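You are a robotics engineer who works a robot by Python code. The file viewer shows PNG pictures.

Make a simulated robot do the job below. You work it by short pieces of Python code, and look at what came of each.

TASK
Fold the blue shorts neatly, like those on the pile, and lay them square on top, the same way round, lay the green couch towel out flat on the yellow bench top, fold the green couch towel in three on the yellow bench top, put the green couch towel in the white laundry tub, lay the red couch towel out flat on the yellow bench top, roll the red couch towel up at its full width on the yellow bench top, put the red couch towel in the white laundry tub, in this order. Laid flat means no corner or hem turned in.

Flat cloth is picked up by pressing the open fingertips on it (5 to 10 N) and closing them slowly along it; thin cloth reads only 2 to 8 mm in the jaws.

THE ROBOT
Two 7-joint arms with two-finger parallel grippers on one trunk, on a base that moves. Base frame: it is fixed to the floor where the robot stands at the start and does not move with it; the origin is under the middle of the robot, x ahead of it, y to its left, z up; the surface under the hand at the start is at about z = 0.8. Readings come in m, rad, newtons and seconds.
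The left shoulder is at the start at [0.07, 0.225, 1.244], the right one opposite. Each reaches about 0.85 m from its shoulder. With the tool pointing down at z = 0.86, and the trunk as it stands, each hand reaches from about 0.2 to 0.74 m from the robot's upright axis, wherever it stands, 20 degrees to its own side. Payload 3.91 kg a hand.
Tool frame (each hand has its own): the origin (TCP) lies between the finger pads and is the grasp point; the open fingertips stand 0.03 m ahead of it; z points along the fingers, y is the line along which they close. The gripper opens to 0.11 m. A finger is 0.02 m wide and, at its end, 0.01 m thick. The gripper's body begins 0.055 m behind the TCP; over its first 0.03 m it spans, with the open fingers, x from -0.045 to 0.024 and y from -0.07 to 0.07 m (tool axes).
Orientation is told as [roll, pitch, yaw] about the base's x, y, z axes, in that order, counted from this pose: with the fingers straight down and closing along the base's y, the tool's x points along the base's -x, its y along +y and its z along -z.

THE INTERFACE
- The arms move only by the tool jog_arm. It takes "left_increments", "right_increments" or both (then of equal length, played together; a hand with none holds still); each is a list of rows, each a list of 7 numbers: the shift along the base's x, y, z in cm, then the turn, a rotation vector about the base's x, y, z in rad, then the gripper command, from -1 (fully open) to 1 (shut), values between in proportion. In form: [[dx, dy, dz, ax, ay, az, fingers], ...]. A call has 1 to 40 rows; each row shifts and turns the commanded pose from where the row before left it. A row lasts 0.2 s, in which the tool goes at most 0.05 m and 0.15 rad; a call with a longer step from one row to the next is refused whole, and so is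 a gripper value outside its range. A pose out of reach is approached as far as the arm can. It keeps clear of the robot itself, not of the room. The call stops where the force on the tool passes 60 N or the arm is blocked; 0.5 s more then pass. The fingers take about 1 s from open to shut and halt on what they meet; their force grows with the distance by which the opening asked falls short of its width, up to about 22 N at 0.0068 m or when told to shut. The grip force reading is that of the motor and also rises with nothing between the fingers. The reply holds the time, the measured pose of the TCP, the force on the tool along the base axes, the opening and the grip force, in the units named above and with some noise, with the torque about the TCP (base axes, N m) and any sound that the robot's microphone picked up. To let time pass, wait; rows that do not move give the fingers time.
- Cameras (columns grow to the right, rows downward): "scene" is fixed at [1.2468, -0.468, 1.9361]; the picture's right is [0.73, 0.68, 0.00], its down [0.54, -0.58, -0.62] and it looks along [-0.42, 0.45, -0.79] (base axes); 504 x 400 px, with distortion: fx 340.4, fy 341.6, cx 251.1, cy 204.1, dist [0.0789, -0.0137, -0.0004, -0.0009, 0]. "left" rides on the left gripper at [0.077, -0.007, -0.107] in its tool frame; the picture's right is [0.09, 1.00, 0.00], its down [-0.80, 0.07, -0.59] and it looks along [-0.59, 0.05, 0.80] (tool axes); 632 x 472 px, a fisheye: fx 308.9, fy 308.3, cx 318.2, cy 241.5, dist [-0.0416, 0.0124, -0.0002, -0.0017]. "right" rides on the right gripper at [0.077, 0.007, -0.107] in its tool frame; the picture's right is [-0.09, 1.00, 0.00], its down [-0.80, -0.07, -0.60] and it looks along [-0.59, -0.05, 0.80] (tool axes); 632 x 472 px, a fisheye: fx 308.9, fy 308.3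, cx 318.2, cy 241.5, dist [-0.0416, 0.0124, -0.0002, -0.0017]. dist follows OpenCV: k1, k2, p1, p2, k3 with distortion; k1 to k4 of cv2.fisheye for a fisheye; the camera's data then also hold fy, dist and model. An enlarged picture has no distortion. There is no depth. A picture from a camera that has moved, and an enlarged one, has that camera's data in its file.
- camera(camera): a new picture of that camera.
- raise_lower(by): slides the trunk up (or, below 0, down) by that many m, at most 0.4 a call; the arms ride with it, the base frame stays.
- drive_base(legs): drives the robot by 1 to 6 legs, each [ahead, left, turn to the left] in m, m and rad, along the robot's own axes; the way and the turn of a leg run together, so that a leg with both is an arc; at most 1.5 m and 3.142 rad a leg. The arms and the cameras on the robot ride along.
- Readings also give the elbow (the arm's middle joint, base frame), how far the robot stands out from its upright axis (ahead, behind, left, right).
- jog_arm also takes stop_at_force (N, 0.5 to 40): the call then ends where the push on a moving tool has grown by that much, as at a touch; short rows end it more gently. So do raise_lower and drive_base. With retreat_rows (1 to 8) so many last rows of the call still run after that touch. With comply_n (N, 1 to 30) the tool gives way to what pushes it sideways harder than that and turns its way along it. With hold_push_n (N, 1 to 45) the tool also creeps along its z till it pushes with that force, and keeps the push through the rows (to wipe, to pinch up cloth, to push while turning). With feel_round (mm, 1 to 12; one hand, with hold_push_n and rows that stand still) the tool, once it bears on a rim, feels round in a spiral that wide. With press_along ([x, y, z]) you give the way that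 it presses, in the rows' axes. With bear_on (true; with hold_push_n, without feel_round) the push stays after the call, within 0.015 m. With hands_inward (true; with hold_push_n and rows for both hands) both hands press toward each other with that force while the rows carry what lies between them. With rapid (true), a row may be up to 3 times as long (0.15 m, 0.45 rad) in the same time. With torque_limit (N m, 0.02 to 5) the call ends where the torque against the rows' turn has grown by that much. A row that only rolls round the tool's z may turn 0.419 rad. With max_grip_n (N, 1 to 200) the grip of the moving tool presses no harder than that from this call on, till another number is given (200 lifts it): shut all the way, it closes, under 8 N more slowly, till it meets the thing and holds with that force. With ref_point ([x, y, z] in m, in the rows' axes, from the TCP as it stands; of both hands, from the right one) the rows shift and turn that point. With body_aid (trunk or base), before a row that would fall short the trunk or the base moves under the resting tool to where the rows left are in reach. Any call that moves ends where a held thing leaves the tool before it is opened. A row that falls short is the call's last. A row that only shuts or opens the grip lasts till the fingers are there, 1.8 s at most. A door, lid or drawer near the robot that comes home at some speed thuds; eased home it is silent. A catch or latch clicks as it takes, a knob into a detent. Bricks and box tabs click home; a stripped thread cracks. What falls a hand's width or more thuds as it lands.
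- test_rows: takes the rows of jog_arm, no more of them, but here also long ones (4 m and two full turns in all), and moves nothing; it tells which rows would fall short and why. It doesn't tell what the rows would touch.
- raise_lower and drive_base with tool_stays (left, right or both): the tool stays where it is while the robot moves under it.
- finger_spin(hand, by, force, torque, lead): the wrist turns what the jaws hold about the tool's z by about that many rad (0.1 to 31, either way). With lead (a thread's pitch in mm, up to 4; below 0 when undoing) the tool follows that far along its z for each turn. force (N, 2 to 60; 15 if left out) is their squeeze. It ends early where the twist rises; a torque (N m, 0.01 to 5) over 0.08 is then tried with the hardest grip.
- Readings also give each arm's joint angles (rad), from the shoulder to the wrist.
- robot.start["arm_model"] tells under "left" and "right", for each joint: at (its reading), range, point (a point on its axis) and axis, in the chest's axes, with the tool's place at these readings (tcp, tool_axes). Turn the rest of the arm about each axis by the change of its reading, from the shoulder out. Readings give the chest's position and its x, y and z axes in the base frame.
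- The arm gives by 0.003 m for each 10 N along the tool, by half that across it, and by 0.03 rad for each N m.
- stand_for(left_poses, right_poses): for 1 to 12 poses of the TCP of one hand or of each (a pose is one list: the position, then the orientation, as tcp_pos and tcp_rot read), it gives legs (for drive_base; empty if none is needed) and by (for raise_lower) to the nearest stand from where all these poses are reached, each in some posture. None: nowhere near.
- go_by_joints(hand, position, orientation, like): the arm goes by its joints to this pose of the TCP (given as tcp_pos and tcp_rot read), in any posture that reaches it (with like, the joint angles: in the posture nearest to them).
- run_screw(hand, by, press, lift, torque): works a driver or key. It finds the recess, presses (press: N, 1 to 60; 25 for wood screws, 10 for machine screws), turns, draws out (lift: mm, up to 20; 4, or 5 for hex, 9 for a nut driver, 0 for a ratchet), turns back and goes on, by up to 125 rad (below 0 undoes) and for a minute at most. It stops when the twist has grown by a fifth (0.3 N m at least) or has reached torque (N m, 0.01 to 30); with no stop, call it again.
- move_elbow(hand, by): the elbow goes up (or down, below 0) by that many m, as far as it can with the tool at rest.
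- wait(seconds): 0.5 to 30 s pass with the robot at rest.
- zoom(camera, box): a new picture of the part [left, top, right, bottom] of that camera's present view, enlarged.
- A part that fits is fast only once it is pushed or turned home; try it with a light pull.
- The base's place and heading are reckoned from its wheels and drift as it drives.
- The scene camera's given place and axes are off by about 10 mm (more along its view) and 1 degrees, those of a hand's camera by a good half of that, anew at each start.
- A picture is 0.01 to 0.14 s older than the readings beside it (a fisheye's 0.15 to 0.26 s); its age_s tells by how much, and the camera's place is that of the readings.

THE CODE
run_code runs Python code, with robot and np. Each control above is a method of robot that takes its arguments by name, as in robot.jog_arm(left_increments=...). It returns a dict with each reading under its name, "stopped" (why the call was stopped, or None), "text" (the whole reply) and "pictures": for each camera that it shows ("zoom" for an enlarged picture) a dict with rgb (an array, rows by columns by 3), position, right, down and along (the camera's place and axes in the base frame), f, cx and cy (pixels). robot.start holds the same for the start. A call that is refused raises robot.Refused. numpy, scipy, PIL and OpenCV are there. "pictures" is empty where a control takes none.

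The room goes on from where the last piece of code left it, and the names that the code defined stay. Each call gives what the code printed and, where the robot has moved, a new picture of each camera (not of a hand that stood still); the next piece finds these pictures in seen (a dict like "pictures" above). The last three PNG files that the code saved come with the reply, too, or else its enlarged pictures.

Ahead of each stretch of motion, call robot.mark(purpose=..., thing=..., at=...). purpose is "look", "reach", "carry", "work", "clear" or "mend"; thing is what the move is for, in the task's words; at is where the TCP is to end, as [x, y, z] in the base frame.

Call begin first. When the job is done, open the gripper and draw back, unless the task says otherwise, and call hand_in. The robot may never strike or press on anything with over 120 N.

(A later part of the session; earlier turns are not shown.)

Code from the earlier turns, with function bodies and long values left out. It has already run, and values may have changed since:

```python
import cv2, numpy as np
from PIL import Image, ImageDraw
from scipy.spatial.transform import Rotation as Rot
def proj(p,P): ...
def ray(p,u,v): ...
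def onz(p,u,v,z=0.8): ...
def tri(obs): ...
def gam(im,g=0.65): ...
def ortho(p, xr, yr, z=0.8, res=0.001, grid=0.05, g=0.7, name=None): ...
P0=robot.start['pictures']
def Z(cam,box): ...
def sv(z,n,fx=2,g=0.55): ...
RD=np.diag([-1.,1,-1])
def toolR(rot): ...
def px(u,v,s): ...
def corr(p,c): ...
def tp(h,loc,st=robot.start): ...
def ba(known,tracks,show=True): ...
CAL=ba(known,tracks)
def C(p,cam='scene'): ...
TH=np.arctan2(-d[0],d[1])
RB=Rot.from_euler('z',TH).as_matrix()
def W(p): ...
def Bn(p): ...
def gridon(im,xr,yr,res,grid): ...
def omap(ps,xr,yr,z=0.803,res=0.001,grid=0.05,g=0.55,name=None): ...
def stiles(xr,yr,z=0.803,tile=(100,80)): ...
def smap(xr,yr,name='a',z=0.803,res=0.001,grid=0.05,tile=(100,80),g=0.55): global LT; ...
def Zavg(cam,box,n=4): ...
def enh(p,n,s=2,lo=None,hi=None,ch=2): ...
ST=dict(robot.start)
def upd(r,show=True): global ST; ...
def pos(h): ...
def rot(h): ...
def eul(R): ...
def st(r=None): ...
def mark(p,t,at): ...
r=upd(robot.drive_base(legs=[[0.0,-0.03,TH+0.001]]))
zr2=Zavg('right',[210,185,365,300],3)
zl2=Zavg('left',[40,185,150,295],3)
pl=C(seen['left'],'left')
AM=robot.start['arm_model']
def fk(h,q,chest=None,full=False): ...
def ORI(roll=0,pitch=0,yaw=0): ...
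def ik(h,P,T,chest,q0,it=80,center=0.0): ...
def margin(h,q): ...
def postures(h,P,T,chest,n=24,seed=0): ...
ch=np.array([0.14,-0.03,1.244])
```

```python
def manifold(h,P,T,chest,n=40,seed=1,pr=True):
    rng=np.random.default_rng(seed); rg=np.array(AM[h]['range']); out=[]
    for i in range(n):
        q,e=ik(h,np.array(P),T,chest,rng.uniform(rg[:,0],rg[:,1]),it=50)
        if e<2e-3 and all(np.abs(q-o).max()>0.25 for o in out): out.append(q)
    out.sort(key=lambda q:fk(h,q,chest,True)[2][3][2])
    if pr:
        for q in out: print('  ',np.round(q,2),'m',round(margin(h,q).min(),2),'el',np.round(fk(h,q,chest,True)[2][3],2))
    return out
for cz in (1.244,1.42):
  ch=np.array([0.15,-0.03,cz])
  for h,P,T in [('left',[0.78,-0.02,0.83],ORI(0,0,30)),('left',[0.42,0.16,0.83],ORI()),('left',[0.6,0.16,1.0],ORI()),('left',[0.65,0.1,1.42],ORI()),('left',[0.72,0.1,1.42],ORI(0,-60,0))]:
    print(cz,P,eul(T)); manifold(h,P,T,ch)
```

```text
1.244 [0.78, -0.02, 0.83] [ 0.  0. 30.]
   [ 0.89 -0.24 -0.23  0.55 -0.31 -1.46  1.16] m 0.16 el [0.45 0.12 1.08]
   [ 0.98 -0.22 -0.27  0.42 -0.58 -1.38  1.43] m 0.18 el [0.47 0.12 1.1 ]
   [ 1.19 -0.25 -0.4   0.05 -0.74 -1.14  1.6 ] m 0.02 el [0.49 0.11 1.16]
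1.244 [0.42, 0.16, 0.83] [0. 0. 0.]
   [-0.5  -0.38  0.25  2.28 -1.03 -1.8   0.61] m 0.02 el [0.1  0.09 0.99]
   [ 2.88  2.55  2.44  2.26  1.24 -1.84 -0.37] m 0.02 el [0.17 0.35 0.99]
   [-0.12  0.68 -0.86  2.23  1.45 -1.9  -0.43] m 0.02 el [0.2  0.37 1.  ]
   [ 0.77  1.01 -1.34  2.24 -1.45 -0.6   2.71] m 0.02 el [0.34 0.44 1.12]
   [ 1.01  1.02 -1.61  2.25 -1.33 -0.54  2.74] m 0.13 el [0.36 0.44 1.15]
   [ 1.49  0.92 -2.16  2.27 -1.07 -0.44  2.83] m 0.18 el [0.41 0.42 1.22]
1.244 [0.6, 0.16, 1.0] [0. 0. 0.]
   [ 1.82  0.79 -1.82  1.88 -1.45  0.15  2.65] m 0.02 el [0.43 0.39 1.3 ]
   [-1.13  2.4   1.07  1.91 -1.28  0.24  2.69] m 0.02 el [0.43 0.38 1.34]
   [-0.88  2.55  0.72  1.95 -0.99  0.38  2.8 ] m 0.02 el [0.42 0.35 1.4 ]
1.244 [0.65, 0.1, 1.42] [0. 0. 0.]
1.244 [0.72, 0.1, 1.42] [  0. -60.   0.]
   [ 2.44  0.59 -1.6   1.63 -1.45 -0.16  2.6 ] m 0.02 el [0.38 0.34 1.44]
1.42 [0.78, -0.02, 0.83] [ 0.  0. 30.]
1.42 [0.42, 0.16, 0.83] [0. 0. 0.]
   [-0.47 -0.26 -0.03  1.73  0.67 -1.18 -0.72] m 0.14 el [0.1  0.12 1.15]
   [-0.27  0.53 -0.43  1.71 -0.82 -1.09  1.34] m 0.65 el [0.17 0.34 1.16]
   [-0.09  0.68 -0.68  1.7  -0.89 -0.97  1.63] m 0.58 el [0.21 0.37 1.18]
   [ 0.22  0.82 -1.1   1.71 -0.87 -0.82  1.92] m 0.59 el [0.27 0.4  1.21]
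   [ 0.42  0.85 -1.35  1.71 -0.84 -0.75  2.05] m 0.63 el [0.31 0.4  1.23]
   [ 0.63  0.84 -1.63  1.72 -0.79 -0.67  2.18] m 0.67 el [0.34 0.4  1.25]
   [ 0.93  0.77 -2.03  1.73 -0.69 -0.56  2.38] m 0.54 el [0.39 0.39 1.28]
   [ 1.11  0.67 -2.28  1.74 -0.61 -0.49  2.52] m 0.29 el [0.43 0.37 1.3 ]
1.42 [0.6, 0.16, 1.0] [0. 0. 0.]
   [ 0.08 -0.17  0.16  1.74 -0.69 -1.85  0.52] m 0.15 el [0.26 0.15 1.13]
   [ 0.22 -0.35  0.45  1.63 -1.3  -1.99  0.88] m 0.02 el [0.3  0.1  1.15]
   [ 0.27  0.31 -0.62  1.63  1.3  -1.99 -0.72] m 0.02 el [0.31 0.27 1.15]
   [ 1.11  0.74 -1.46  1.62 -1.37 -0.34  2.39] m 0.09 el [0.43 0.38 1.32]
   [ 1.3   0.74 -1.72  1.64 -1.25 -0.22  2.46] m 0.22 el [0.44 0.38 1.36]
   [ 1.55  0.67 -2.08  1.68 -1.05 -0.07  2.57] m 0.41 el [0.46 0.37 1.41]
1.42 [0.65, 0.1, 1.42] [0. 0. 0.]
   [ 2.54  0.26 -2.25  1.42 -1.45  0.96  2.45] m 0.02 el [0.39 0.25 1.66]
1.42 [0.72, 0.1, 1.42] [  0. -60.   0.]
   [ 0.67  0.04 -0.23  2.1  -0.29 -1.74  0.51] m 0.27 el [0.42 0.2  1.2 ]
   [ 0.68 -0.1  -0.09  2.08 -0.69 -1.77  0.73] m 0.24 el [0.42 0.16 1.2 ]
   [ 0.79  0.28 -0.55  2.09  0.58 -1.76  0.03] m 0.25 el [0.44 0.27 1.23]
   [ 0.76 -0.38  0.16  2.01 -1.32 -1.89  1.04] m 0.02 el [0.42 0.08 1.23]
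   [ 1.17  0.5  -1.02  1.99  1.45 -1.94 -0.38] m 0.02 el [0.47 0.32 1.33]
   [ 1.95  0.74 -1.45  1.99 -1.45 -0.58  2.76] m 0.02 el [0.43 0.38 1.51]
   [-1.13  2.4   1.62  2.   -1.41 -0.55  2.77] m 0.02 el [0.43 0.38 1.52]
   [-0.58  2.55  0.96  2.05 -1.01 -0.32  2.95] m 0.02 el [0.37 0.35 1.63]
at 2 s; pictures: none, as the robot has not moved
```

```python
from scipy.spatial.transform import Slerp
GR={'left':0.11,'right':0.11}
def gcmd(w): return float(np.clip(1-2*w/0.11,-1,1))
def plan(L=None,R=None,v=0.2,w=0.6,sm=3,start=None,hold=0):
    # waypoints (pos,rot,opening) in bench axes, None keeps; both lists equally long
    H={h:x for h,x in(('left',L),('right',R)) if x}
    n=len(next(iter(H.values()))); K={}
    for h,x in H.items():
        assert len(x)==n
        k=[start[h] if start else (pos(h),rot(h),GR[h])]
        for wp in x:
            wp=list(wp)+[None]*(3-len(wp))
            k.append((k[-1][0] if wp[0] is None else np.array(wp[0],float),k[-1][1] if wp[1] is None else wp[1],k[-1][2] if wp[2] is None else wp[2]))
        K[h]=k
    vs=v if np.ndim(v) else [v]*n
    dt=[max(max(np.linalg.norm(k[i+1][0]-k[i][0])/vs[i],Rot.from_matrix(k[i+1][1]@k[i][1].T).magnitude()/w,abs(k[i+1][2]-k[i][2])/0.11,1e-3) for k in K.values()) for i in range(n)]
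    T=np.r_[0,np.cumsum(dt)]; N=max(1,int(np.ceil(T[-1]/0.2-1e-6))); ts=np.linspace(0,T[-1],N+1); ts[-1]=T[-1]
    rows={}; end={}
    for h,k in K.items():
        P=np.stack([np.interp(ts,T,[a[0][j] for a in k]) for j in range(3)],1)
        Q=Slerp(T,Rot.from_matrix([a[1] for a in k]))(ts); G=np.interp(ts,T,[a[2] for a in k])
        if sm>1:
            idx=np.clip(np.arange(-(sm-1),N+sm),0,N)
            P=np.array([P[idx[i:i+sm]].mean(0) for i in range(N+sm)]); Q=Rot.concatenate([Q[idx[i:i+sm]].mean() for i in range(N+sm)]); G=np.array([G[idx[i:i+sm]].mean() for i in range(N+sm)])
        rw=[[*(W(P[i+1]-P[i])*100),*W((Q[i+1]*Q[i].inv()).as_rotvec()),gcmd(G[i+1])] for i in range(len(P)-1)]
        rw+=[[0]*6+[gcmd(G[-1])]]*hold
        rows[h+'_increments']=[[float(a) for a in r] for r in rw]; end[h]=k[-1]
    return rows,end
def test(L=None,R=None,**k):
    rows,end=plan(L,R,**k); n=len(next(iter(rows.values())))
    if n>40:
        m=int(np.ceil(n/40)); 
        for key in rows:
            a=np.array(rows[key]); out=[]
            for i in range(0,n,m):
                b=a[i:i+m]; Q=Rot.identity()
                for x in b: Q=Rot.from_rotvec(x[3:6])*Q
                out.append([*map(float,b[:,:3].sum(0)),*map(float,Q.as_rotvec()),float(b[-1,6])])
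            rows[key]=out
    r=robot.test_rows(**rows); print(n,'rows:',r['text'][:900]); return r
def go(L=None,R=None,v=0.2,w=0.6,sm=3,hold=0,show=True,**kw):
    rows,end=plan(L,R,v,w,sm,hold=hold); n=len(next(iter(rows.values())))
    for i in range(0,n,40):
        r=upd(robot.jog_arm(**{k:x[i:i+40] for k,x in rows.items()},**kw),show=False)
        if r['stopped']: break
    for h in end: GR[h]=end[h][2]
    if show: st(r); print('  miss',{h:np.round((pos(h)-end[h][0])*1000,1).tolist() for h in end})
    return r
def e2r(R): return [float(a) for a in Rot.from_matrix(RB@R@RD).as_euler('xyz')]
def gj(h,P,R,like=None):
    k=dict(hand=h,position=[float(a) for a in W(P)],orientation=e2r(R))
    if like is not None: k['like']=[float(a) for a in like]
    return upd(robot.go_by_joints(**k))
mark('reach','blue shorts',[0.78,-0.03,0.83])
upd(robot.drive_base(legs=[[0.165,0,0]]))
test(L=[([0.77,-0.01,0.98],ORI(0,0,25),0.05),([0.78,-0.02,0.83],)],R=[([0.6,-0.33,1.1],),(None,)])
test(L=[([0.77,-0.01,0.98],ORI(0,-15,25),0.05),([0.78,-0.02,0.83],),([0.72,0.05,1.1],ORI(0,-30,0)),([0.72,0.1,1.35],ORI(0,-60,0))],R=[([0.6,-0.33,1.1],),(None,),(None,),(None,)])
```

```text
t 4.0 stopped None base [ 0.1604 -0.0301] 0.4 chest z 1.2439
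  l [0.5479 0.4527 1.1639] [-0.2  0.2  0.3] w 0.11 gf 0.0 F [ 0.   1.4 -0.8] q [ 0.01  2.41 -0.14  1.8  -1.21  0.79  1.88] el [0.25 0.4  1.47]
  r [0.6005 0.0383 1.1314] [-0.1  0.1  0.4] w 0.11 gf 0.2 F [0.5 0.5 0.4] q [ 2.64 -0.16 -2.34  1.67 -0.45  0.96 -2.74] el [ 0.38 -0.19  1.5 ]
20 rows: left hand would fall short: row 11, 12, 13, 14, 15, 16, 17, 18, 19 (row 11: joint 1, 2, 5 at its end (1 is at the shoulder); short by 0.038 m and 0.035 rad; no clear posture reaches the last pose from here; it does with the base 0.0 m ahead and -0.1 to the left; it does with the tool turned by [-0.349, -0.384, 0.0] rad about the base axes; with body_aid the robot looks for a place from which the rows are in reach)
right hand would fall short: row 7, 8, 9, 10, 11, 12, 13, 14, 15, 16 (row 7: joint 3, 7 at its end (1 is at the shoulder); short by 0.004 m and 0.0 rad; another posture of the arm reaches the last pose; with body_aid the robot looks for a place from which the rows are in reach)
33 rows: left hand would fall short: row 11, 12, 13, 14, 15, 16, 17, 18 (row 11: joint 1, 2 at its end (1 is at the shoulder); short by 0.034 m and 0.035 rad; another posture of the arm reaches the last pose; with body_aid the robot looks for a place from which the rows are in reach)
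right hand would fall short: row 7, 8, 9, 10, 11, 12, 13, 14, 15, 16 (row 7: joint 3, 7 at its end (1 is at the shoulder); short by 0.009 m and 0.0 rad; another posture of the arm reaches the last pose; with body_aid the robot looks for a place from which the rows are in reach)
at 4 s; pictures: scene, right, left
```

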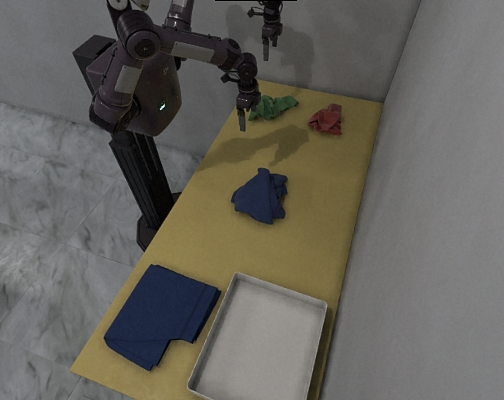

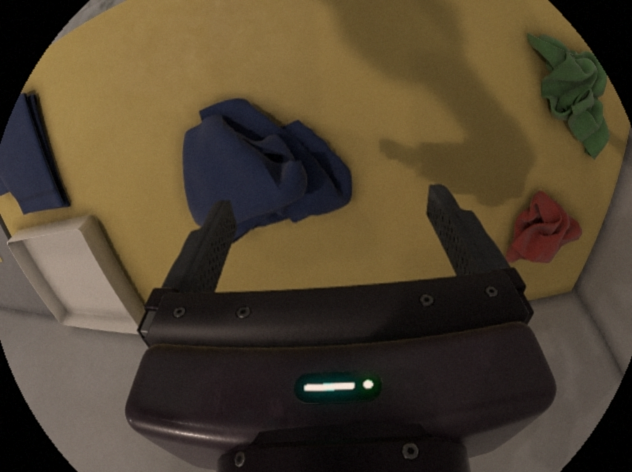

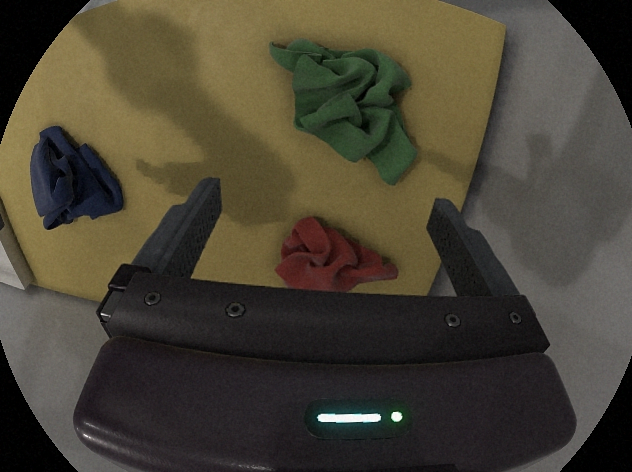

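```python
def sf(L=None,R=None):
    k={}
    if L: k['left_poses']=[[*map(float,W(p)),*e2r(T)] for p,T in L]
    if R: k['right_poses']=[[*map(float,W(p)),*e2r(T)] for p,T in R]
    r=robot.stand_for(**k); print(r['text'][:400].replace('\n',' | ')); return r
c=-0.05
print('layout1 left far')
sf(L=[([0.85,c+0.28,0.83],ORI(0,-25,0)),([0.85,c,1.0],ORI(0,-25,0)),([0.85,c-0.28,0.83],ORI(0,-25,-20))],R=[([0.41,c+0.18,0.83],ORI(0,0,60)),([0.41,c,0.95],ORI(0,0,60)),([0.41,c-0.18,0.83],ORI(0,0,60))])
print('layout1 right far')
sf(R=[([0.85,c+0.28,0.83],ORI(0,-25,20)),([0.85,c,1.0],ORI(0,-25,0)),([0.85,c-0.28,0.83],ORI(0,-25,0))],L=[([0.41,c+0.18,0.83],ORI(0,0,-60)),([0.41,c,0.95],ORI(0,0,-60)),([0.41,c-0.18,0.83],ORI(0,0,-60))])
print('layout2 fold')
sf(L=[([0.85,c+0.22,0.83],ORI(0,-25,0)),([0.67,c+0.22,0.95],ORI(0,0,0)),([0.49,c+0.22,0.83],ORI(0,0,0))],R=[([0.95,c-0.22,0.83],ORI(0,-25,0)),([0.67,c-0.22,1.0],ORI(0,0,0)),([0.39,c-0.22,0.83],ORI(0,0,0))])
print('layout2 laydown left far')
sf(L=[([0.85,c-0.2,1.28],ORI(0,-60,-30)),([0.85,c,1.05],ORI(0,-30,0)),([0.85,c+0.22,0.83],ORI(0,-25,0))],R=[([0.49,c-0.2,1.28],ORI(0,-30,60)),([0.49,c,1.05],ORI(0,-10,60)),([0.49,c+0.22,0.83],ORI(0,-20,60))])
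```

```text
layout1 left far
legs: [[0.075, 0.15, 0.0], [0.0, 0.0, -1.047]] | by: 0.0
layout1 right far
legs: None | by: None
layout2 fold
legs: [[0.225, 0.075, 0.0]] | by: 0.0
layout2 laydown left far
legs: [[0.075, 0.225, 0.0], [0.0, 0.0, -1.047]] | by: 0.1
at 4 s; pictures: scene
```

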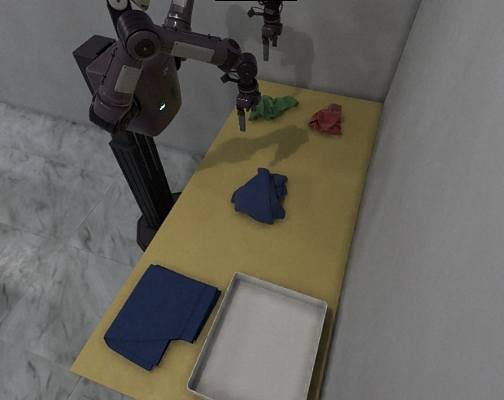

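```python
def chest(): return Bn(ST['chest position'])
print('R'); qr=manifold('right',[0.58,-0.40,1.08],ORI(0,-60,45),chest())
print('L'); ql=manifold('left',[0.755,-0.03,0.93],ORI(0,-15,28),chest())
print('L2'); manifold('left',[0.77,-0.025,0.83],ORI(0,-15,28),chest())
sf(L=[([0.755,-0.03,0.93],ORI(0,-15,28)),([0.77,-0.025,0.825],ORI(0,-15,28))])
sf(L=[([0.755,-0.03,0.93],ORI(0,-8,28)),([0.773,-0.023,0.825],ORI(0,-8,28))])
sf(L=[([0.755,-0.03,0.93],ORI(-15,-15,28)),([0.77,-0.025,0.825],ORI(-15,-15,28))])
```

```text
R
   [-0.4   0.88  0.91  2.03 -1.4   0.29  0.89] m 0.07 el [ 0.17 -0.49  1.07]
   [ 2.4   2.13 -2.11  2.07 -1.12  0.41  0.96] m 0.34 el [ 0.14 -0.52  1.13]
   [-0.83  1.03  1.07  2.08 -1.06  0.43  0.98] m 0.32 el [ 0.14 -0.52  1.14]
   [-1.11  1.09  1.22  2.1  -0.88  0.49  1.04] m 0.04 el [ 0.13 -0.53  1.18]
   [ 1.96  2.05 -1.89  2.1  -0.83  0.5   1.05] m 0.41 el [ 0.12 -0.53  1.19]
   [ 1.67  2.02 -1.71  2.12 -0.66  0.54  1.12] m 0.4 el [ 0.12 -0.53  1.23]
   [ 1.11  2.04 -1.38  2.13 -0.31  0.59  1.25] m 0.38 el [ 0.13 -0.53  1.3 ]
   [ 0.81  2.08 -1.22  2.14 -0.1   0.6   1.33] m 0.38 el [ 0.14 -0.53  1.34]
   [ 0.32  2.21 -1.01  2.13  0.32  0.59  1.5 ] m 0.35 el [ 0.19 -0.5   1.4 ]
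   [ 0.04  2.33 -0.94  2.12  0.62  0.55  1.61] m 0.24 el [ 0.24 -0.48  1.44]
   [2.57 0.48 2.19 2.04 1.35 0.31 1.85] m 0.11 el [ 0.38 -0.41  1.45]
   [-0.38  2.55 -0.92  2.07  1.12  0.41  1.79] m 0.02 el [ 0.33 -0.44  1.46]
L
   [ 0.65 -0.14 -0.58  1.27  0.09 -1.76  0.97] m 0.24 el [0.42 0.14 1.02]
   [ 0.65 -0.18 -0.43  1.24 -0.47 -1.77  1.4 ] m 0.22 el [0.43 0.13 1.02]
   [ 0.69 -0.22 -0.32  1.16 -0.85 -1.78  1.7 ] m 0.18 el [0.43 0.12 1.03]
   [ 0.8  -0.27 -0.2   0.98 -1.34 -1.81  2.12] m 0.13 el [0.45 0.11 1.06]
   [ 0.84 -0.22 -0.86  0.97  1.36 -1.81 -0.07] m 0.11 el [0.46 0.12 1.06]
   [ 1.46 -0.02 -1.59  0.92 -1.45 -0.33  2.98] m 0.02 el [0.53 0.17 1.21]
   [ 1.77 -0.12 -2.2   1.08 -1.11  0.22 -2.98] m 0.02 el [0.52 0.14 1.29]
   [ 1.95 -0.26 -2.55  1.18 -0.76  0.47 -2.69] m 0.02 el [0.51 0.11 1.34]
L2
   [ 0.7  -0.11 -0.56  0.96 -0.51 -1.46  1.53] m 0.29 el [0.44 0.15 1.03]
   [ 0.81 -0.09 -0.63  0.83 -0.88 -1.36  1.92] m 0.31 el [0.46 0.16 1.05]
   [ 0.95 -0.08 -0.81  0.71 -1.1  -1.17  2.21] m 0.32 el [0.48 0.16 1.08]
   [ 1.13 -0.09 -1.21  0.62 -1.23 -0.78  2.53] m 0.24 el [0.51 0.15 1.13]
   [ 1.24 -0.11 -1.51  0.61 -1.24 -0.5   2.69] m 0.23 el [0.51 0.14 1.15]
   [ 1.56 -0.24 -2.42  0.82 -0.92  0.27 -2.98] m 0.02 el [0.52 0.11 1.23]
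legs: [[0.075, -0.075, 0.0]] | by: 0.0
legs: [[0.075, -0.075, 0.0]] | by: 0.0
legs: [[0.0, 0.0, -0.262]] | by: 0.0
at 4 s; pictures: scene
```

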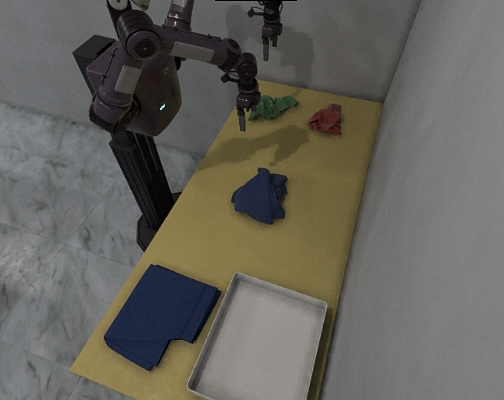

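```python
mark('reach','blue shorts',[0.775,-0.02,0.83])
upd(robot.drive_base(legs=[[0.06,-0.06,-0.006]]))
print('R'); qr=manifold('right',[0.70,-0.36,1.10],ORI(0,-70,65),chest())
print('R final'); manifold('right',[0.70,-0.25,1.30],ORI(-45,0,90),chest())
print('R final'); manifold('right',[0.44,-0.25,0.83],ORI(-20,0,90),chest())
print('L'); ql=manifold('left',[0.765,-0.025,0.92],ORI(0,-8,28),chest())
print(np.round(ORI(-45,0,90),2))
```

```text
t 5.7 stopped None base [ 0.2228 -0.0909] -0.4 chest z 1.2439
  l [0.6119 0.3887 1.1643] [-0.1  0.2 -0. ] w 0.11 gf 0.1 F [ 0.5  0.4 -1. ] q [ 0.01  2.41 -0.14  1.8  -1.21  0.79  1.88] el [0.31 0.34 1.47]
  r [ 0.6624 -0.026   1.1316] [-0.   0.2 -0. ] w 0.11 gf 0.1 F [0.4 0.8 0.5] q [ 2.64 -0.16 -2.34  1.67 -0.45  0.96 -2.74] el [ 0.45 -0.25  1.5 ]
R
   [ 0.12  0.89  0.35  1.86 -1.39  0.4   0.77] m 0.07 el [ 0.34 -0.55  1.06]
   [-0.03  1.1   0.3   1.91 -1.11  0.54  0.86] m 0.36 el [ 0.31 -0.59  1.11]
   [ 2.5   1.71 -2.55  1.97 -0.58  0.69  1.08] m 0.02 el [ 0.29 -0.62  1.21]
   [-0.8   1.46  0.73  1.97 -0.53  0.7   1.1 ] m 0.35 el [ 0.29 -0.62  1.22]
   [ 2.19  1.67 -2.29  1.97 -0.5   0.71  1.11] m 0.28 el [ 0.29 -0.62  1.22]
   [-1.13  1.48  1.02  1.97 -0.47  0.71  1.13] m 0.02 el [ 0.29 -0.62  1.23]
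   [ 1.82  1.65 -1.95  1.98 -0.44  0.72  1.14] m 0.54 el [ 0.29 -0.62  1.23]
   [ 1.47  1.65 -1.62  1.98 -0.39  0.72  1.16] m 0.54 el [ 0.29 -0.62  1.24]
   [ 1.15  1.65 -1.32  1.98 -0.35  0.73  1.18] m 0.53 el [ 0.29 -0.62  1.25]
   [ 0.67  1.68 -0.89  1.98 -0.26  0.74  1.22] m 0.53 el [ 0.29 -0.62  1.26]
   [-0.15  1.98 -0.38  1.98  0.33  0.73  1.49] m 0.53 el [ 0.33 -0.59  1.35]
   [-0.54  2.42 -0.46  1.91  1.08  0.55  1.81] m 0.14 el [ 0.42 -0.52  1.42]
R final
   [-0.55  2.36  1.35  2.1  -1.45  0.12  1.31] m 0.02 el [ 0.42 -0.51  1.44]
   [ 2.6   0.78 -1.79  2.1  -1.45  0.12  1.31] m 0.02 el [ 0.42 -0.51  1.44]
   [-0.08  2.55  0.8   2.15 -1.    0.31  1.42] m 0.02 el [ 0.33 -0.47  1.5 ]
R final
   [-0.47  0.77 -1.05  2.44  1.27 -1.14 -1.64] m 0.08 el [ 0.2  -0.51  1.04]
   [ 2.74  2.33  2.01  2.44  1.28 -1.16 -1.58] m 0.08 el [ 0.22 -0.52  1.04]
   [-0.97  0.13 -0.55  2.46  0.96 -0.95 -2.15] m 0.06 el [ 0.06 -0.34  1.06]
   [ 0.22  1.07 -1.72  2.45  1.   -1.27 -0.9 ] m 0.06 el [ 0.33 -0.57  1.08]
   [ 0.38  1.14 -1.81  2.47  0.68 -1.28 -0.56] m 0.04 el [ 0.34 -0.58  1.11]
   [ 0.68  1.06 -1.68  2.46 -0.91 -1.27  0.94] m 0.05 el [ 0.4  -0.57  1.11]
   [ 0.48  1.18 -1.81  2.48  0.33 -1.28 -0.23] m 0.03 el [ 0.35 -0.59  1.12]
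   [ 0.52  1.2  -1.77  2.48  0.04 -1.28  0.03] m 0.03 el [ 0.35 -0.59  1.13]
L
   [ 0.41 -0.16 -0.24  1.54 -0.44 -1.92  1.18] m 0.09 el [0.43 0.08 0.98]
   [ 0.45 -0.3  -0.03  1.47 -0.95 -1.99  1.52] m 0.02 el [0.44 0.05 1.  ]
   [ 1.8   0.19 -2.13  1.43 -1.11  0.15 -2.98] m 0.02 el [0.59 0.17 1.3 ]
   [ 1.95  0.08 -2.39  1.49 -0.86  0.31 -2.82] m 0.18 el [0.58 0.14 1.34]
[[-0.   -0.71  0.71]
 [-1.    0.   -0.  ]
 [ 0.   -0.71 -0.71]]
at 6 s; pictures: scene, right, left
```

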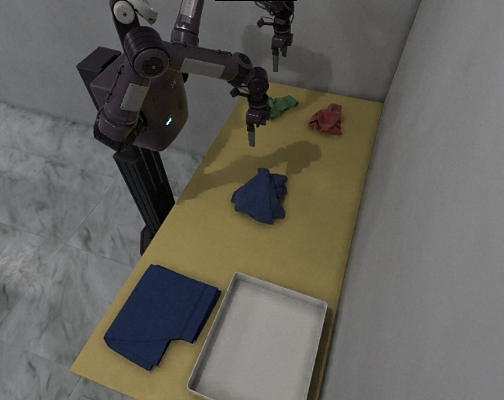

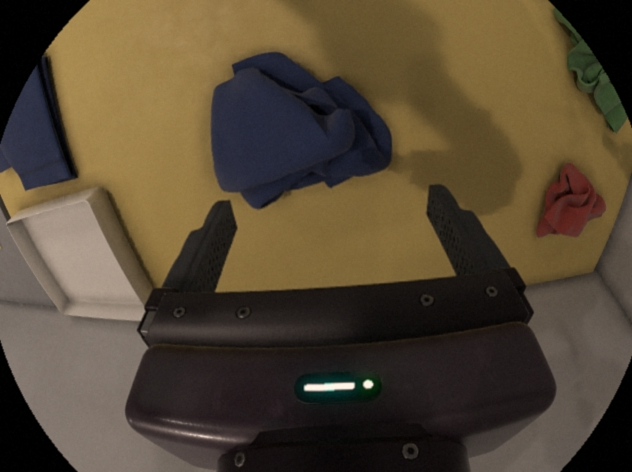

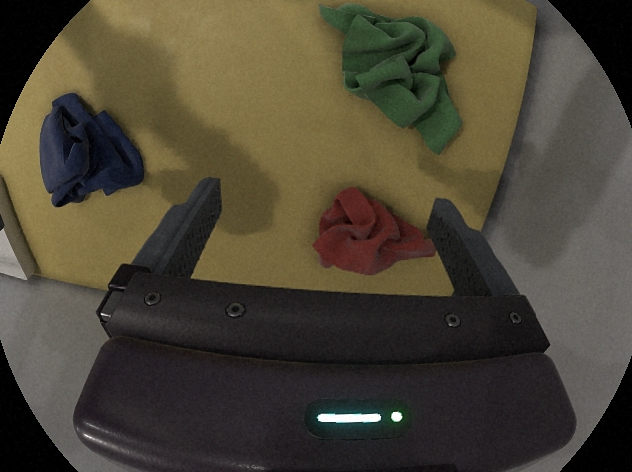

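```python
RB0=RB.copy(); TB=np.zeros(3)
def Wv(p): return np.asarray(p,float)@RB.T
def Bv(p): return np.asarray(p,float)@RB
def Wp(p): return np.asarray(p,float)@RB.T+TB
def Bp(p): return (np.asarray(p,float)-TB)@RB
W=Wv; Bn=Bv
def pos(h): return Bp(ST[h+'_tcp_pos'])
def chest(): return Bp(ST['chest position'])
def basep(): return Bp([*ST['robot x, y, heading'][:2],0])[:2], ST['robot x, y, heading'][2]-np.arctan2(RB[1,0],RB[0,0])
def mark(p,t,at): robot.mark(purpose=p,thing=t,at=[float(a) for a in Wp(at)])
def gj(h,P,R,like=None):
    k=dict(hand=h,position=[float(a) for a in Wp(P)],orientation=e2r(R))
    if like is not None: k['like']=[float(a) for a in like]
    return upd(robot.go_by_joints(**k))
def sf(L=None,R=None):
    k={}
    if L: k['left_poses']=[[*map(float,Wp(p)),*e2r(T)] for p,T in L]
    if R: k['right_poses']=[[*map(float,Wp(p)),*e2r(T)] for p,T in R]
    r=robot.stand_for(**k); print(r['text'][:400].replace('\n',' | ')); return r
def st(r=None):
    b,hd=basep()
    print('t',ST['time_s'],'stopped',ST['stopped'],'base',b,round(np.degrees(hd),1),'chest z',ST['chest position'][2])
    for h in('left','right'):
        print(' ',h[0],pos(h),np.round(eul(rot(h)),1),'w',ST[h+'_grip_width'],'gf',ST[h+'_finger_force'],'F',np.round(Bv(ST[h+'_contact_force']),1),'q',np.round(ST[h+'_joint angles'],2),'el',np.round(Bp(ST[h+'_elbow']),2))
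    if r is not None:
        for l in r['text'].split('\n'):
            if l.split(':')[0] not in robot.start: print('  >',l)
def C(p,cam='scene'):
    q=corr(p,CAL[cam]); R_,t_=(RB0,np.zeros(3)) if cam=='scene' else (RB,TB)
    q['position']=(q['position']-t_)@R_
    for k in('right','down','along'): q[k]=q[k]@R_
    q['cam']=cam
    return q
def omap(ps,xr,yr,z=0.803,res=0.001,grid=0.05,g=0.55,name=None):
    xs=xr[1]-res*np.arange(int(round((xr[1]-xr[0])/res))); ys=yr[1]-res*np.arange(int(round((yr[1]-yr[0])/res)))
    X,Y=np.meshgrid(xs,ys,indexing='ij'); P=np.stack([X,Y,np.full_like(X,z)],-1)
    acc=np.zeros(X.shape+(3,)); wt=np.zeros(X.shape)
    for p in ps:
        uv=proj(p,P).astype(np.float32); h,w=p['rgb'].shape[:2]
        im=cv2.remap(np.ascontiguousarray(p['rgb']),uv[...,0],uv[...,1],cv2.INTER_CUBIC)
        m=np.clip(np.minimum(np.minimum(uv[...,0]-1,w-2-uv[...,0]),np.minimum(uv[...,1]-1,h-2-uv[...,1])),0,40)
        acc+=im*m[...,None]; wt+=m
    im=gam(np.clip(acc/np.maximum(wt,1e-6)[...,None],0,255),g)
    if grid: im=gridon(im,xr,yr,res,grid)
    if name: Image.fromarray(im).save(name+'.png')
    return im
def stiles(xr,yr,z=0.803,tile=(100,80)):
    sc=C(P0['scene'])
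    gx,gy=np.meshgrid(np.linspace(*xr,25),np.linspace(*yr,25)); uv=proj(sc,np.stack([gx,gy,np.full_like(gx,z)],-1)).reshape(-1,2)
    uv=uv[(uv[:,0]>0)&(uv[:,0]<504)&(uv[:,1]>0)&(uv[:,1]<400)]
    lo=uv.min(0)-4;hi=uv.max(0)+4; out=[]
    nx=int(np.ceil((hi[0]-lo[0]-10)/(tile[0]-10))); ny=int(np.ceil((hi[1]-lo[1]-10)/(tile[1]-10)))
    for a in (np.linspace(lo[0],hi[0]-tile[0],nx) if nx>1 else [(lo[0]+hi[0]-tile[0])/2]):
        for b in (np.linspace(lo[1],hi[1]-tile[1],ny) if ny>1 else [(lo[1]+hi[1]-tile[1])/2]):
            a_=np.clip(a,0,504-tile[0]);b_=np.clip(b,0,400-tile[1])
            if ((uv[:,0]>a_)&(uv[:,0]<a_+tile[0])&(uv[:,1]>b_)&(uv[:,1]<b_+tile[1])).any():
                out.append(C(Z('scene',[a_,b_,a_+tile[0],b_+tile[1]])))
    return out
def campic(cam): return C(robot.camera(camera=cam)['pictures'][cam],cam)
def zat(cam,P,half,name=None,s=None,n=1,g=0.55,marks=None):
    # enlarged picture round a 3D point, half width in m
    p=campic(cam) if cam!='scene' else C(P0['scene']); P=np.array(P,float)
    c=proj(p,P); r=max(12,half*p['f']/np.linalg.norm(P-p['position'])*(1.1 if cam=='scene' else 1)); H,Wd=p['rgb'].shape[:2]
    ry=r*(0.79 if cam=='scene' else 1)
    box=[max(0,c[0]-r),max(0,c[1]-ry),min(Wd,c[0]+r),min(H,c[1]+ry)]
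    z=C(Zavg(cam,box,n),cam); s=s or (2 if cam=='scene' else 1.5); z['s']=s
    if name:
        im=cv2.resize(gam(z['rgb'],g),None,fx=s,fy=s,interpolation=cv2.INTER_CUBIC)
        for m in (marks or []):
            u,v=(proj(z,m)+.5)*s-.5; cv2.circle(im,(int(round(u)),int(round(v))),4,(255,0,0),1,cv2.LINE_AA)
        Image.fromarray(im).save(name+'.png')
    return z
def T3(*obs):
    X,e=tri([(z,*px(u,v,z.get('s',1))) for z,u,v in obs]); print(X,'miss mm',np.round(np.array(e)*1000,1)); return X
def O3(z,u,v,h=0.803): return onz(z,*px(u,v,z.get('s',1)),h)
def tips(h):
    w=ST[h+'_grip_width']/2
    return [pos(h)+rot(h)@np.array([a,b*w,.03]) for a in(-.01,.01) for b in(-1,1)]
z1=zat('right',[0.77,-0.03,0.82],0.13,'a',n=2,marks=[[0.795,-0.03,0.813]])
z2=zat('scene',[0.77,-0.03,0.82],0.15,'b',n=2,marks=[[0.795,-0.03,0.813]])
z3=zat('scene',pos('right'),0.12,'c',marks=tips('right'))
```

```text
at 6 s; pictures: a.png, b.png, c.png
```

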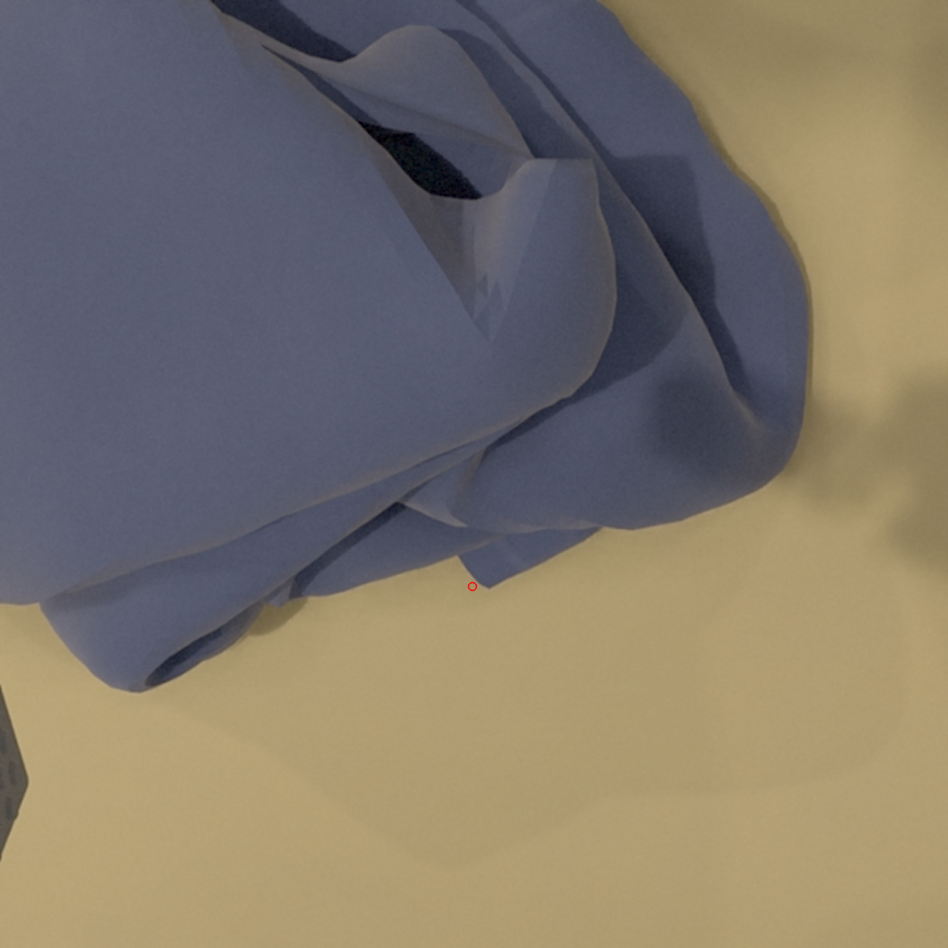

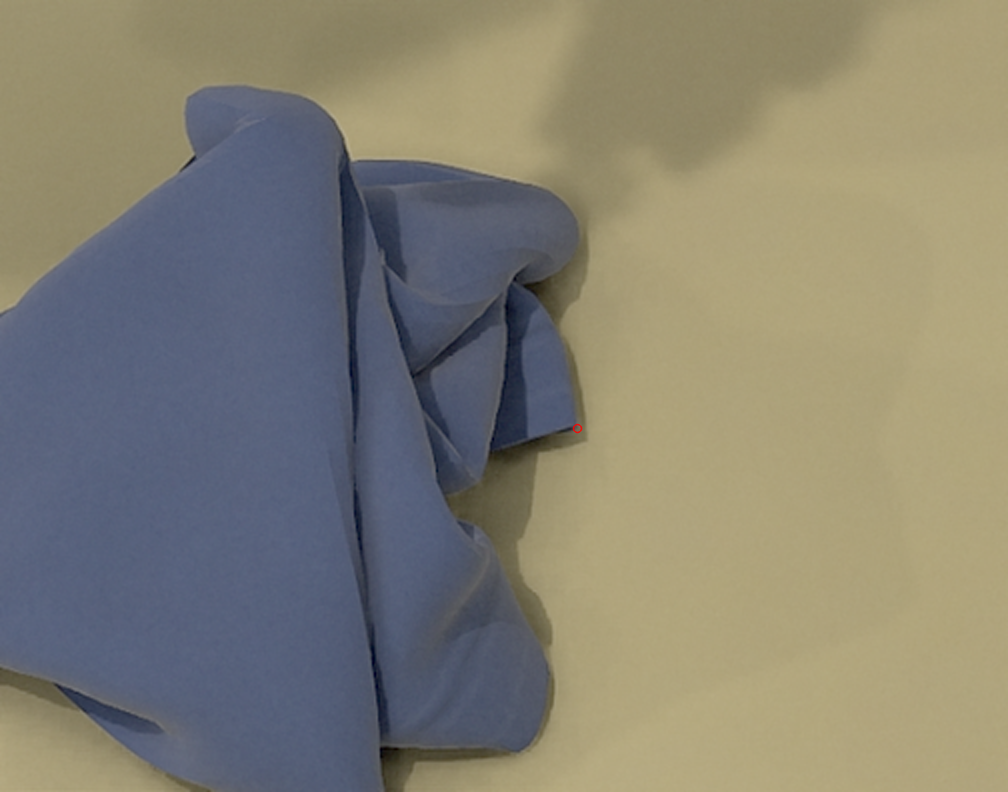

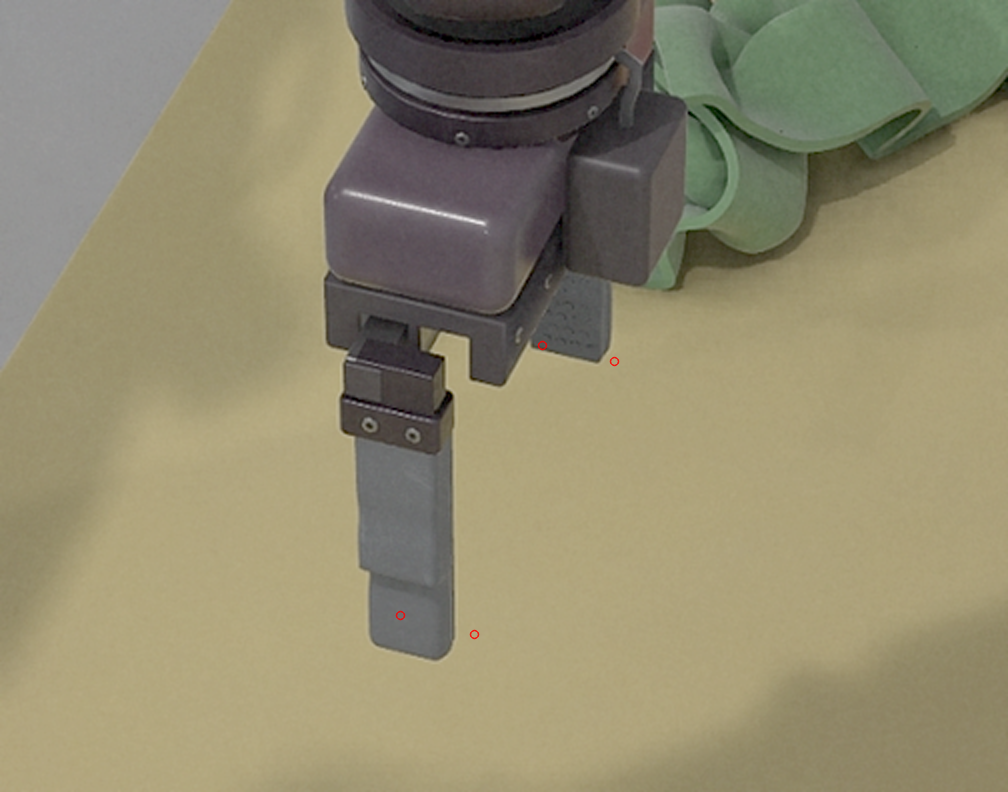

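```python
T3((z1,489,587),(z2,578,429)); T3((z1,398,502),(z2,413,374)); T3((z1,300,597),(z2,478,478)); T3((z1,466,526),(z2,460,300)); T3((z1,134,691),(z2,547,690));T3((z1,480,452),(z2,385,265))
for z,pts in((z1,[(400,573),(457,556),(500,537),(600,529),(640,528)]),(z2,[(490,440),(503,370),(508,300),(540,275)])):
    for h in (0.83,0.85):
        print(h,[np.round(O3(z,u,v,h)[:2],3).tolist() for u,v in pts])
print([O3(z1,u,v,0.808) for u,v in[(457,556),(600,529)]])
```

```text
[ 0.7961 -0.0259  0.8094] miss mm [1.9 1.9]
[ 0.7468 -0.0504  0.8469] miss mm [3.4 3.4]
[ 0.7772 -0.0821  0.8427] miss mm [1.7 1.7]
[ 0.7524 -0.0298  0.861 ] miss mm [0.2 0.2]
[ 0.817  -0.1425  0.8239] miss mm [0.7 0.7]
[ 0.7277 -0.0256  0.8655] miss mm [2.5 2.5]
0.83 [[0.78, -0.051], [0.776, -0.034], [0.771, -0.02], [0.772, 0.01], [0.772, 0.022]]
0.85 [[0.77, -0.05], [0.767, -0.033], [0.762, -0.02], [0.762, 0.008], [0.763, 0.02]]
0.83 [[0.773, -0.058], [0.768, -0.028], [0.761, 0.001], [0.768, 0.015]]
0.85 [[0.776, -0.073], [0.772, -0.044], [0.765, -0.016], [0.771, -0.002]]
[array([ 0.7866, -0.0341,  0.808 ]), array([0.7818, 0.0116, 0.808 ])]
at 6 s; pictures: none, as the robot has not moved
```

```python
mark('reach','blue shorts',[0.68,-0.40,1.12])
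gj('right',[0.68,-0.40,1.12],ORI(0,-70,65),like=[1.3,1.5,-1.45,2.0,-0.4,0.7,1.15])
test(L=[([0.72,0.18,1.1],ORI(0,0,-80),0.08),([0.79,-0.018,0.94],ORI(0,0,-160),0.045),([0.783,-0.02,0.825],),([0.76,0.0,1.1],ORI(0,0,-130)),([0.74,0.03,1.25],ORI(45,0,-100))],w=0.7)
```

```text
t 11.2 stopped None base [ 0.2225 -0.0906] -0.3 chest z 1.2445
  l [0.6105 0.3886 1.1646] [-0.1  0.1 -0. ] w 0.11 gf 0.1 F [ 0.5  1.  -1.2] q [ 0.    2.41 -0.14  1.79 -1.21  0.79  1.88] el [0.31 0.34 1.47]
  r [ 0.6801 -0.3999  1.1198] [ -0.3 -69.8  65.3] w 0.11 gf 0.0 F [-2.6 -0.6 -0.8] q [ 1.28  1.76 -1.4   1.96 -0.42  0.85  1.15] el [ 0.26 -0.61  1.26]
39 rows: left hand would fall short: row 16, 17, 18, 19, 20, 21, 22, 23, 31 (row 16: joint 1, 2 at its end (1 is at the shoulder); short by 0.011 m and 0.052 rad; another posture of the arm reaches the last pose; with body_aid the robot looks for a place from which the rows are in reach)
at 11 s; pictures: scene, right
```

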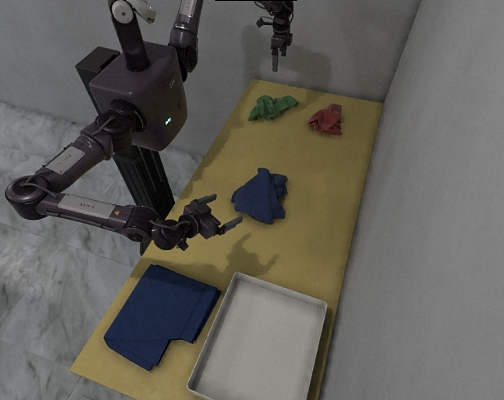

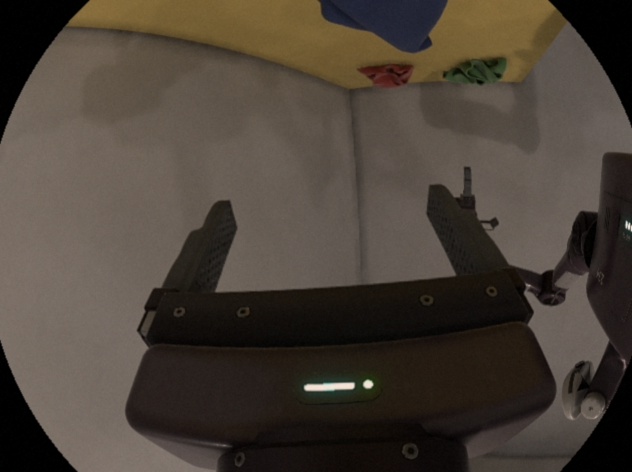

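```python
manifold('left',[0.79,-0.018,0.93],ORI(0,0,-160),chest())
print(); manifold('left',[0.783,-0.02,0.83],ORI(0,0,-160),chest())
```

```text
[ 1.53  0.23 -1.69  1.08 -1.44  0.03 -0.36] m 0.03 el [0.59 0.18 1.23]
   [ 1.75  0.17 -2.1   1.19 -1.16  0.35 -0.18] m 0.3 el [0.59 0.17 1.29]
   [ 1.95  0.05 -2.48  1.3  -0.78  0.58  0.1 ] m 0.09 el [0.58 0.13 1.34]

   [ 0.5  -0.14 -0.41  1.18  0.62 -1.72 -2.98] m 0.02 el [0.45 0.08 0.99]
   [ 0.56 -0.16 -0.47  1.08  0.99 -1.72  2.98] m 0.02 el [0.46 0.08 1.01]
   [ 0.67 -0.26 -0.41  0.87  1.44 -1.64  2.53] m 0.03 el [0.49 0.05 1.03]
   [ 1.2   0.18 -1.41  0.89 -1.4  -0.33 -0.57] m 0.06 el [0.57 0.17 1.14]
   [ 1.42  0.16 -1.88  0.99 -1.21  0.06 -0.36] m 0.26 el [0.59 0.16 1.19]
   [ 1.56  0.11 -2.17  1.07 -1.02  0.27 -0.19] m 0.39 el [0.59 0.15 1.23]
   [ 1.72 -0.02 -2.55  1.17 -0.67  0.48  0.12] m 0.02 el [0.59 0.12 1.28]
at 11 s; pictures: none, as the robot has not moved
```

```python
mark('reach','blue shorts',[0.783,-0.02,0.83])
gj('left',[0.793,-0.018,0.94],ORI(0,0,-160),like=[1.75,0.17,-2.1,1.19,-1.16,0.35,-0.18])
z1=zat('left',[0.78,-0.02,0.82],0.09,'a',n=2,marks=[[0.7961,-0.0259,0.8094]])
z3=zat('scene',pos('left')+[0,0,-0.05],0.18,'b',marks=tips('left'))
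```

```text
t 16.8 stopped None base [ 0.2225 -0.0906] -0.3 chest z 1.243
  l [ 0.7926 -0.0176  0.9397] [   0.    -0.2 -159.8] w 0.11 gf 0.1 F [-0.4 -0.1 -1.2] q [ 1.76  0.19 -2.05  1.21 -1.22  0.33 -0.19] el [0.59 0.17 1.29]
  r [ 0.68   -0.4007  1.1196] [ -0.2 -69.9  65.3] w 0.11 gf 0.0 F [-2.8 -1.3  0.4] q [ 1.28  1.77 -1.39  1.97 -0.42  0.85  1.15] el [ 0.26 -0.61  1.26]
at 17 s; pictures: scene, left, a.png, b.png
```

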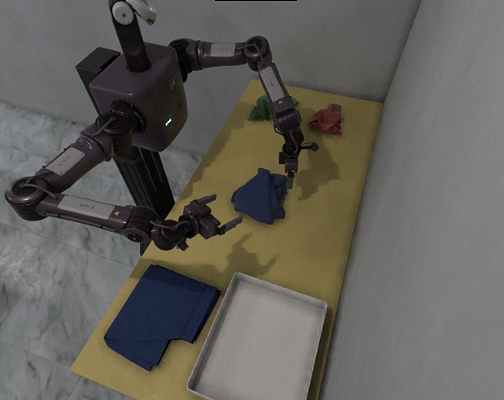

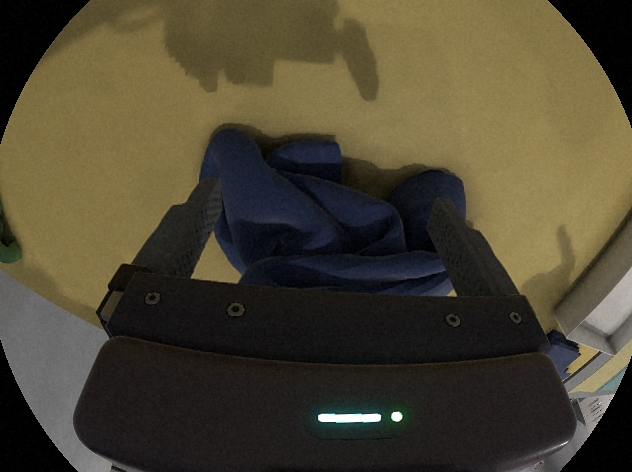

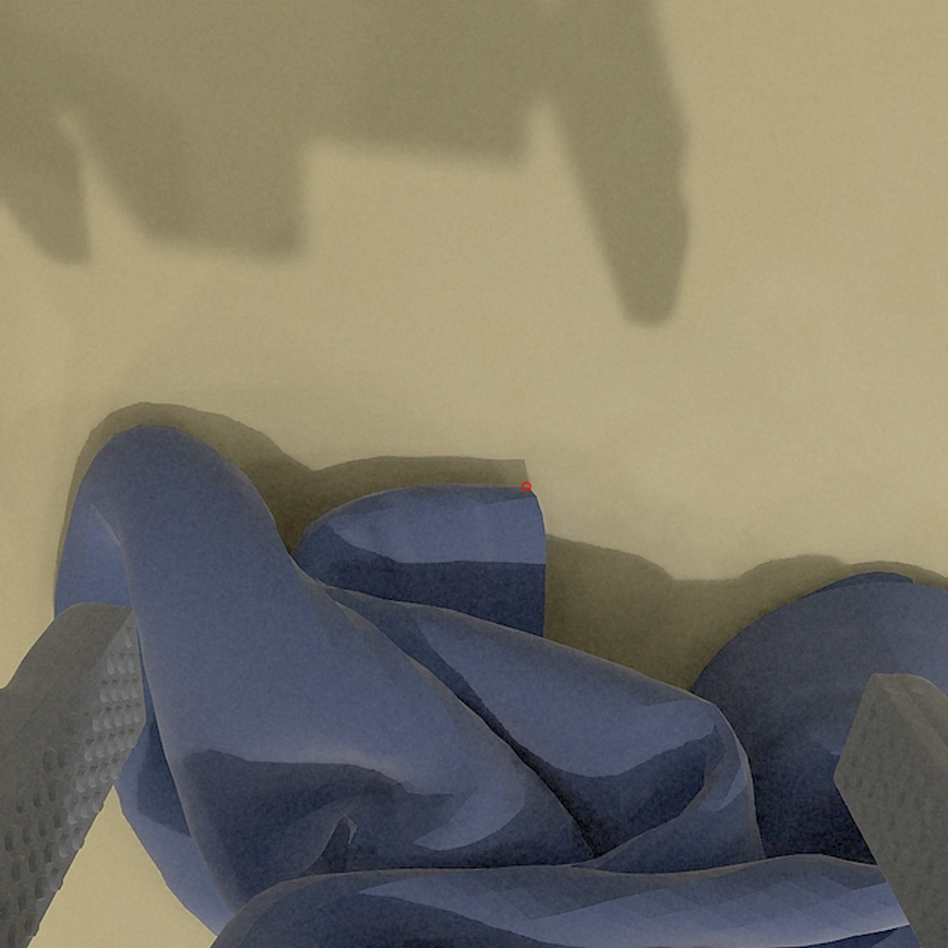

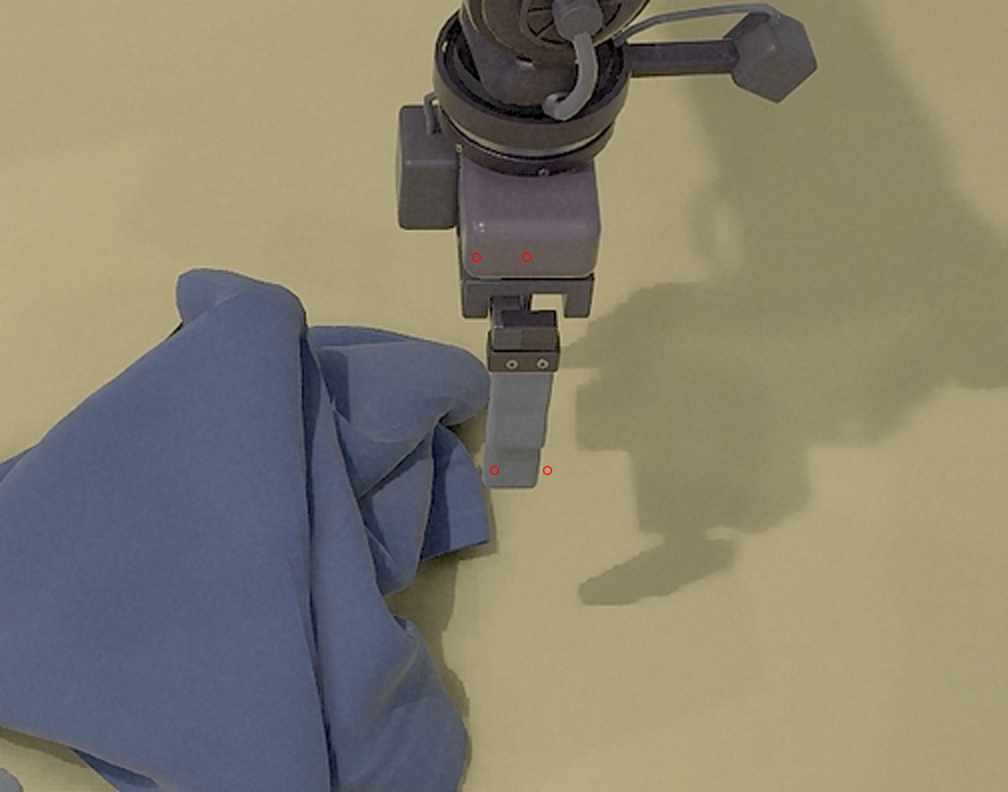

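```python
go(L=[([0.793,-0.016,0.875],None,0.045),([0.782,-0.021,0.842],)],v=[0.1,0.06])
def touch(hands,d=0.025,f=6,step=0.003):
    n=int(d/step); k={h+'_increments':[[0,0,-step*100,0,0,0,gcmd(GR[h])]]*n for h in hands}
    return upd(robot.jog_arm(**k,stop_at_force=f))
touch(['left'])
z1=zat('left',[0.78,-0.02,0.81],0.06,'a',n=1)
```

```text
t 19.0 stopped None base [ 0.2225 -0.0906] -0.3 chest z 1.243
  l [ 0.7824 -0.0217  0.8416] [  -0.1    0.  -159.9] w 0.0452 gf 0.1 F [0.9 1.4 1.1] q [ 1.57  0.14 -2.1   1.11 -1.08  0.22 -0.19] el [0.59 0.16 1.23]
  r [ 0.68   -0.4009  1.1196] [ -0.2 -69.9  65.3] w 0.11 gf 0.1 F [-0.7 -1.2 -0.5] q [ 1.28  1.77 -1.39  1.97 -0.42  0.85  1.15] el [ 0.26 -0.61  1.26]
  > left joints allow a turn about the tool's z of: [3.142, -3.491]
  miss {'left': [0.4, -0.7, -0.4]}
t 20.7 stopped stopped in row 6 (left hand): the force on the tool changed by as much as was asked; the commanded pose now lies on the row's line, as far along as the tool got base [ 0.2225 -0.0906] -0.3 chest z 1.243
  l [ 0.7827 -0.0216  0.8341] [  -0.2   -0.1 -159.9] w 0.0452 gf 0.1 F [0.4 0.7 2.1] q [ 1.55  0.13 -2.11  1.09 -1.08  0.22 -0.2 ] el [0.59 0.16 1.23]
  r [ 0.6798 -0.4007  1.1197] [ -0.2 -69.9  65.3] w 0.11 gf 0.0 F [-0.8 -1.4  0.9] q [ 1.28  1.77 -1.39  1.97 -0.42  0.85  1.15] el [ 0.26 -0.61  1.26]
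  > left joints allow a turn about the tool's z of: [3.142, -3.491]
  > stopped in row 6 (left hand): the force on the tool changed by as much as was asked; the commanded pose now lies on the row's line, as far along as the tool got
at 21 s; pictures: scene, left, a.png
```

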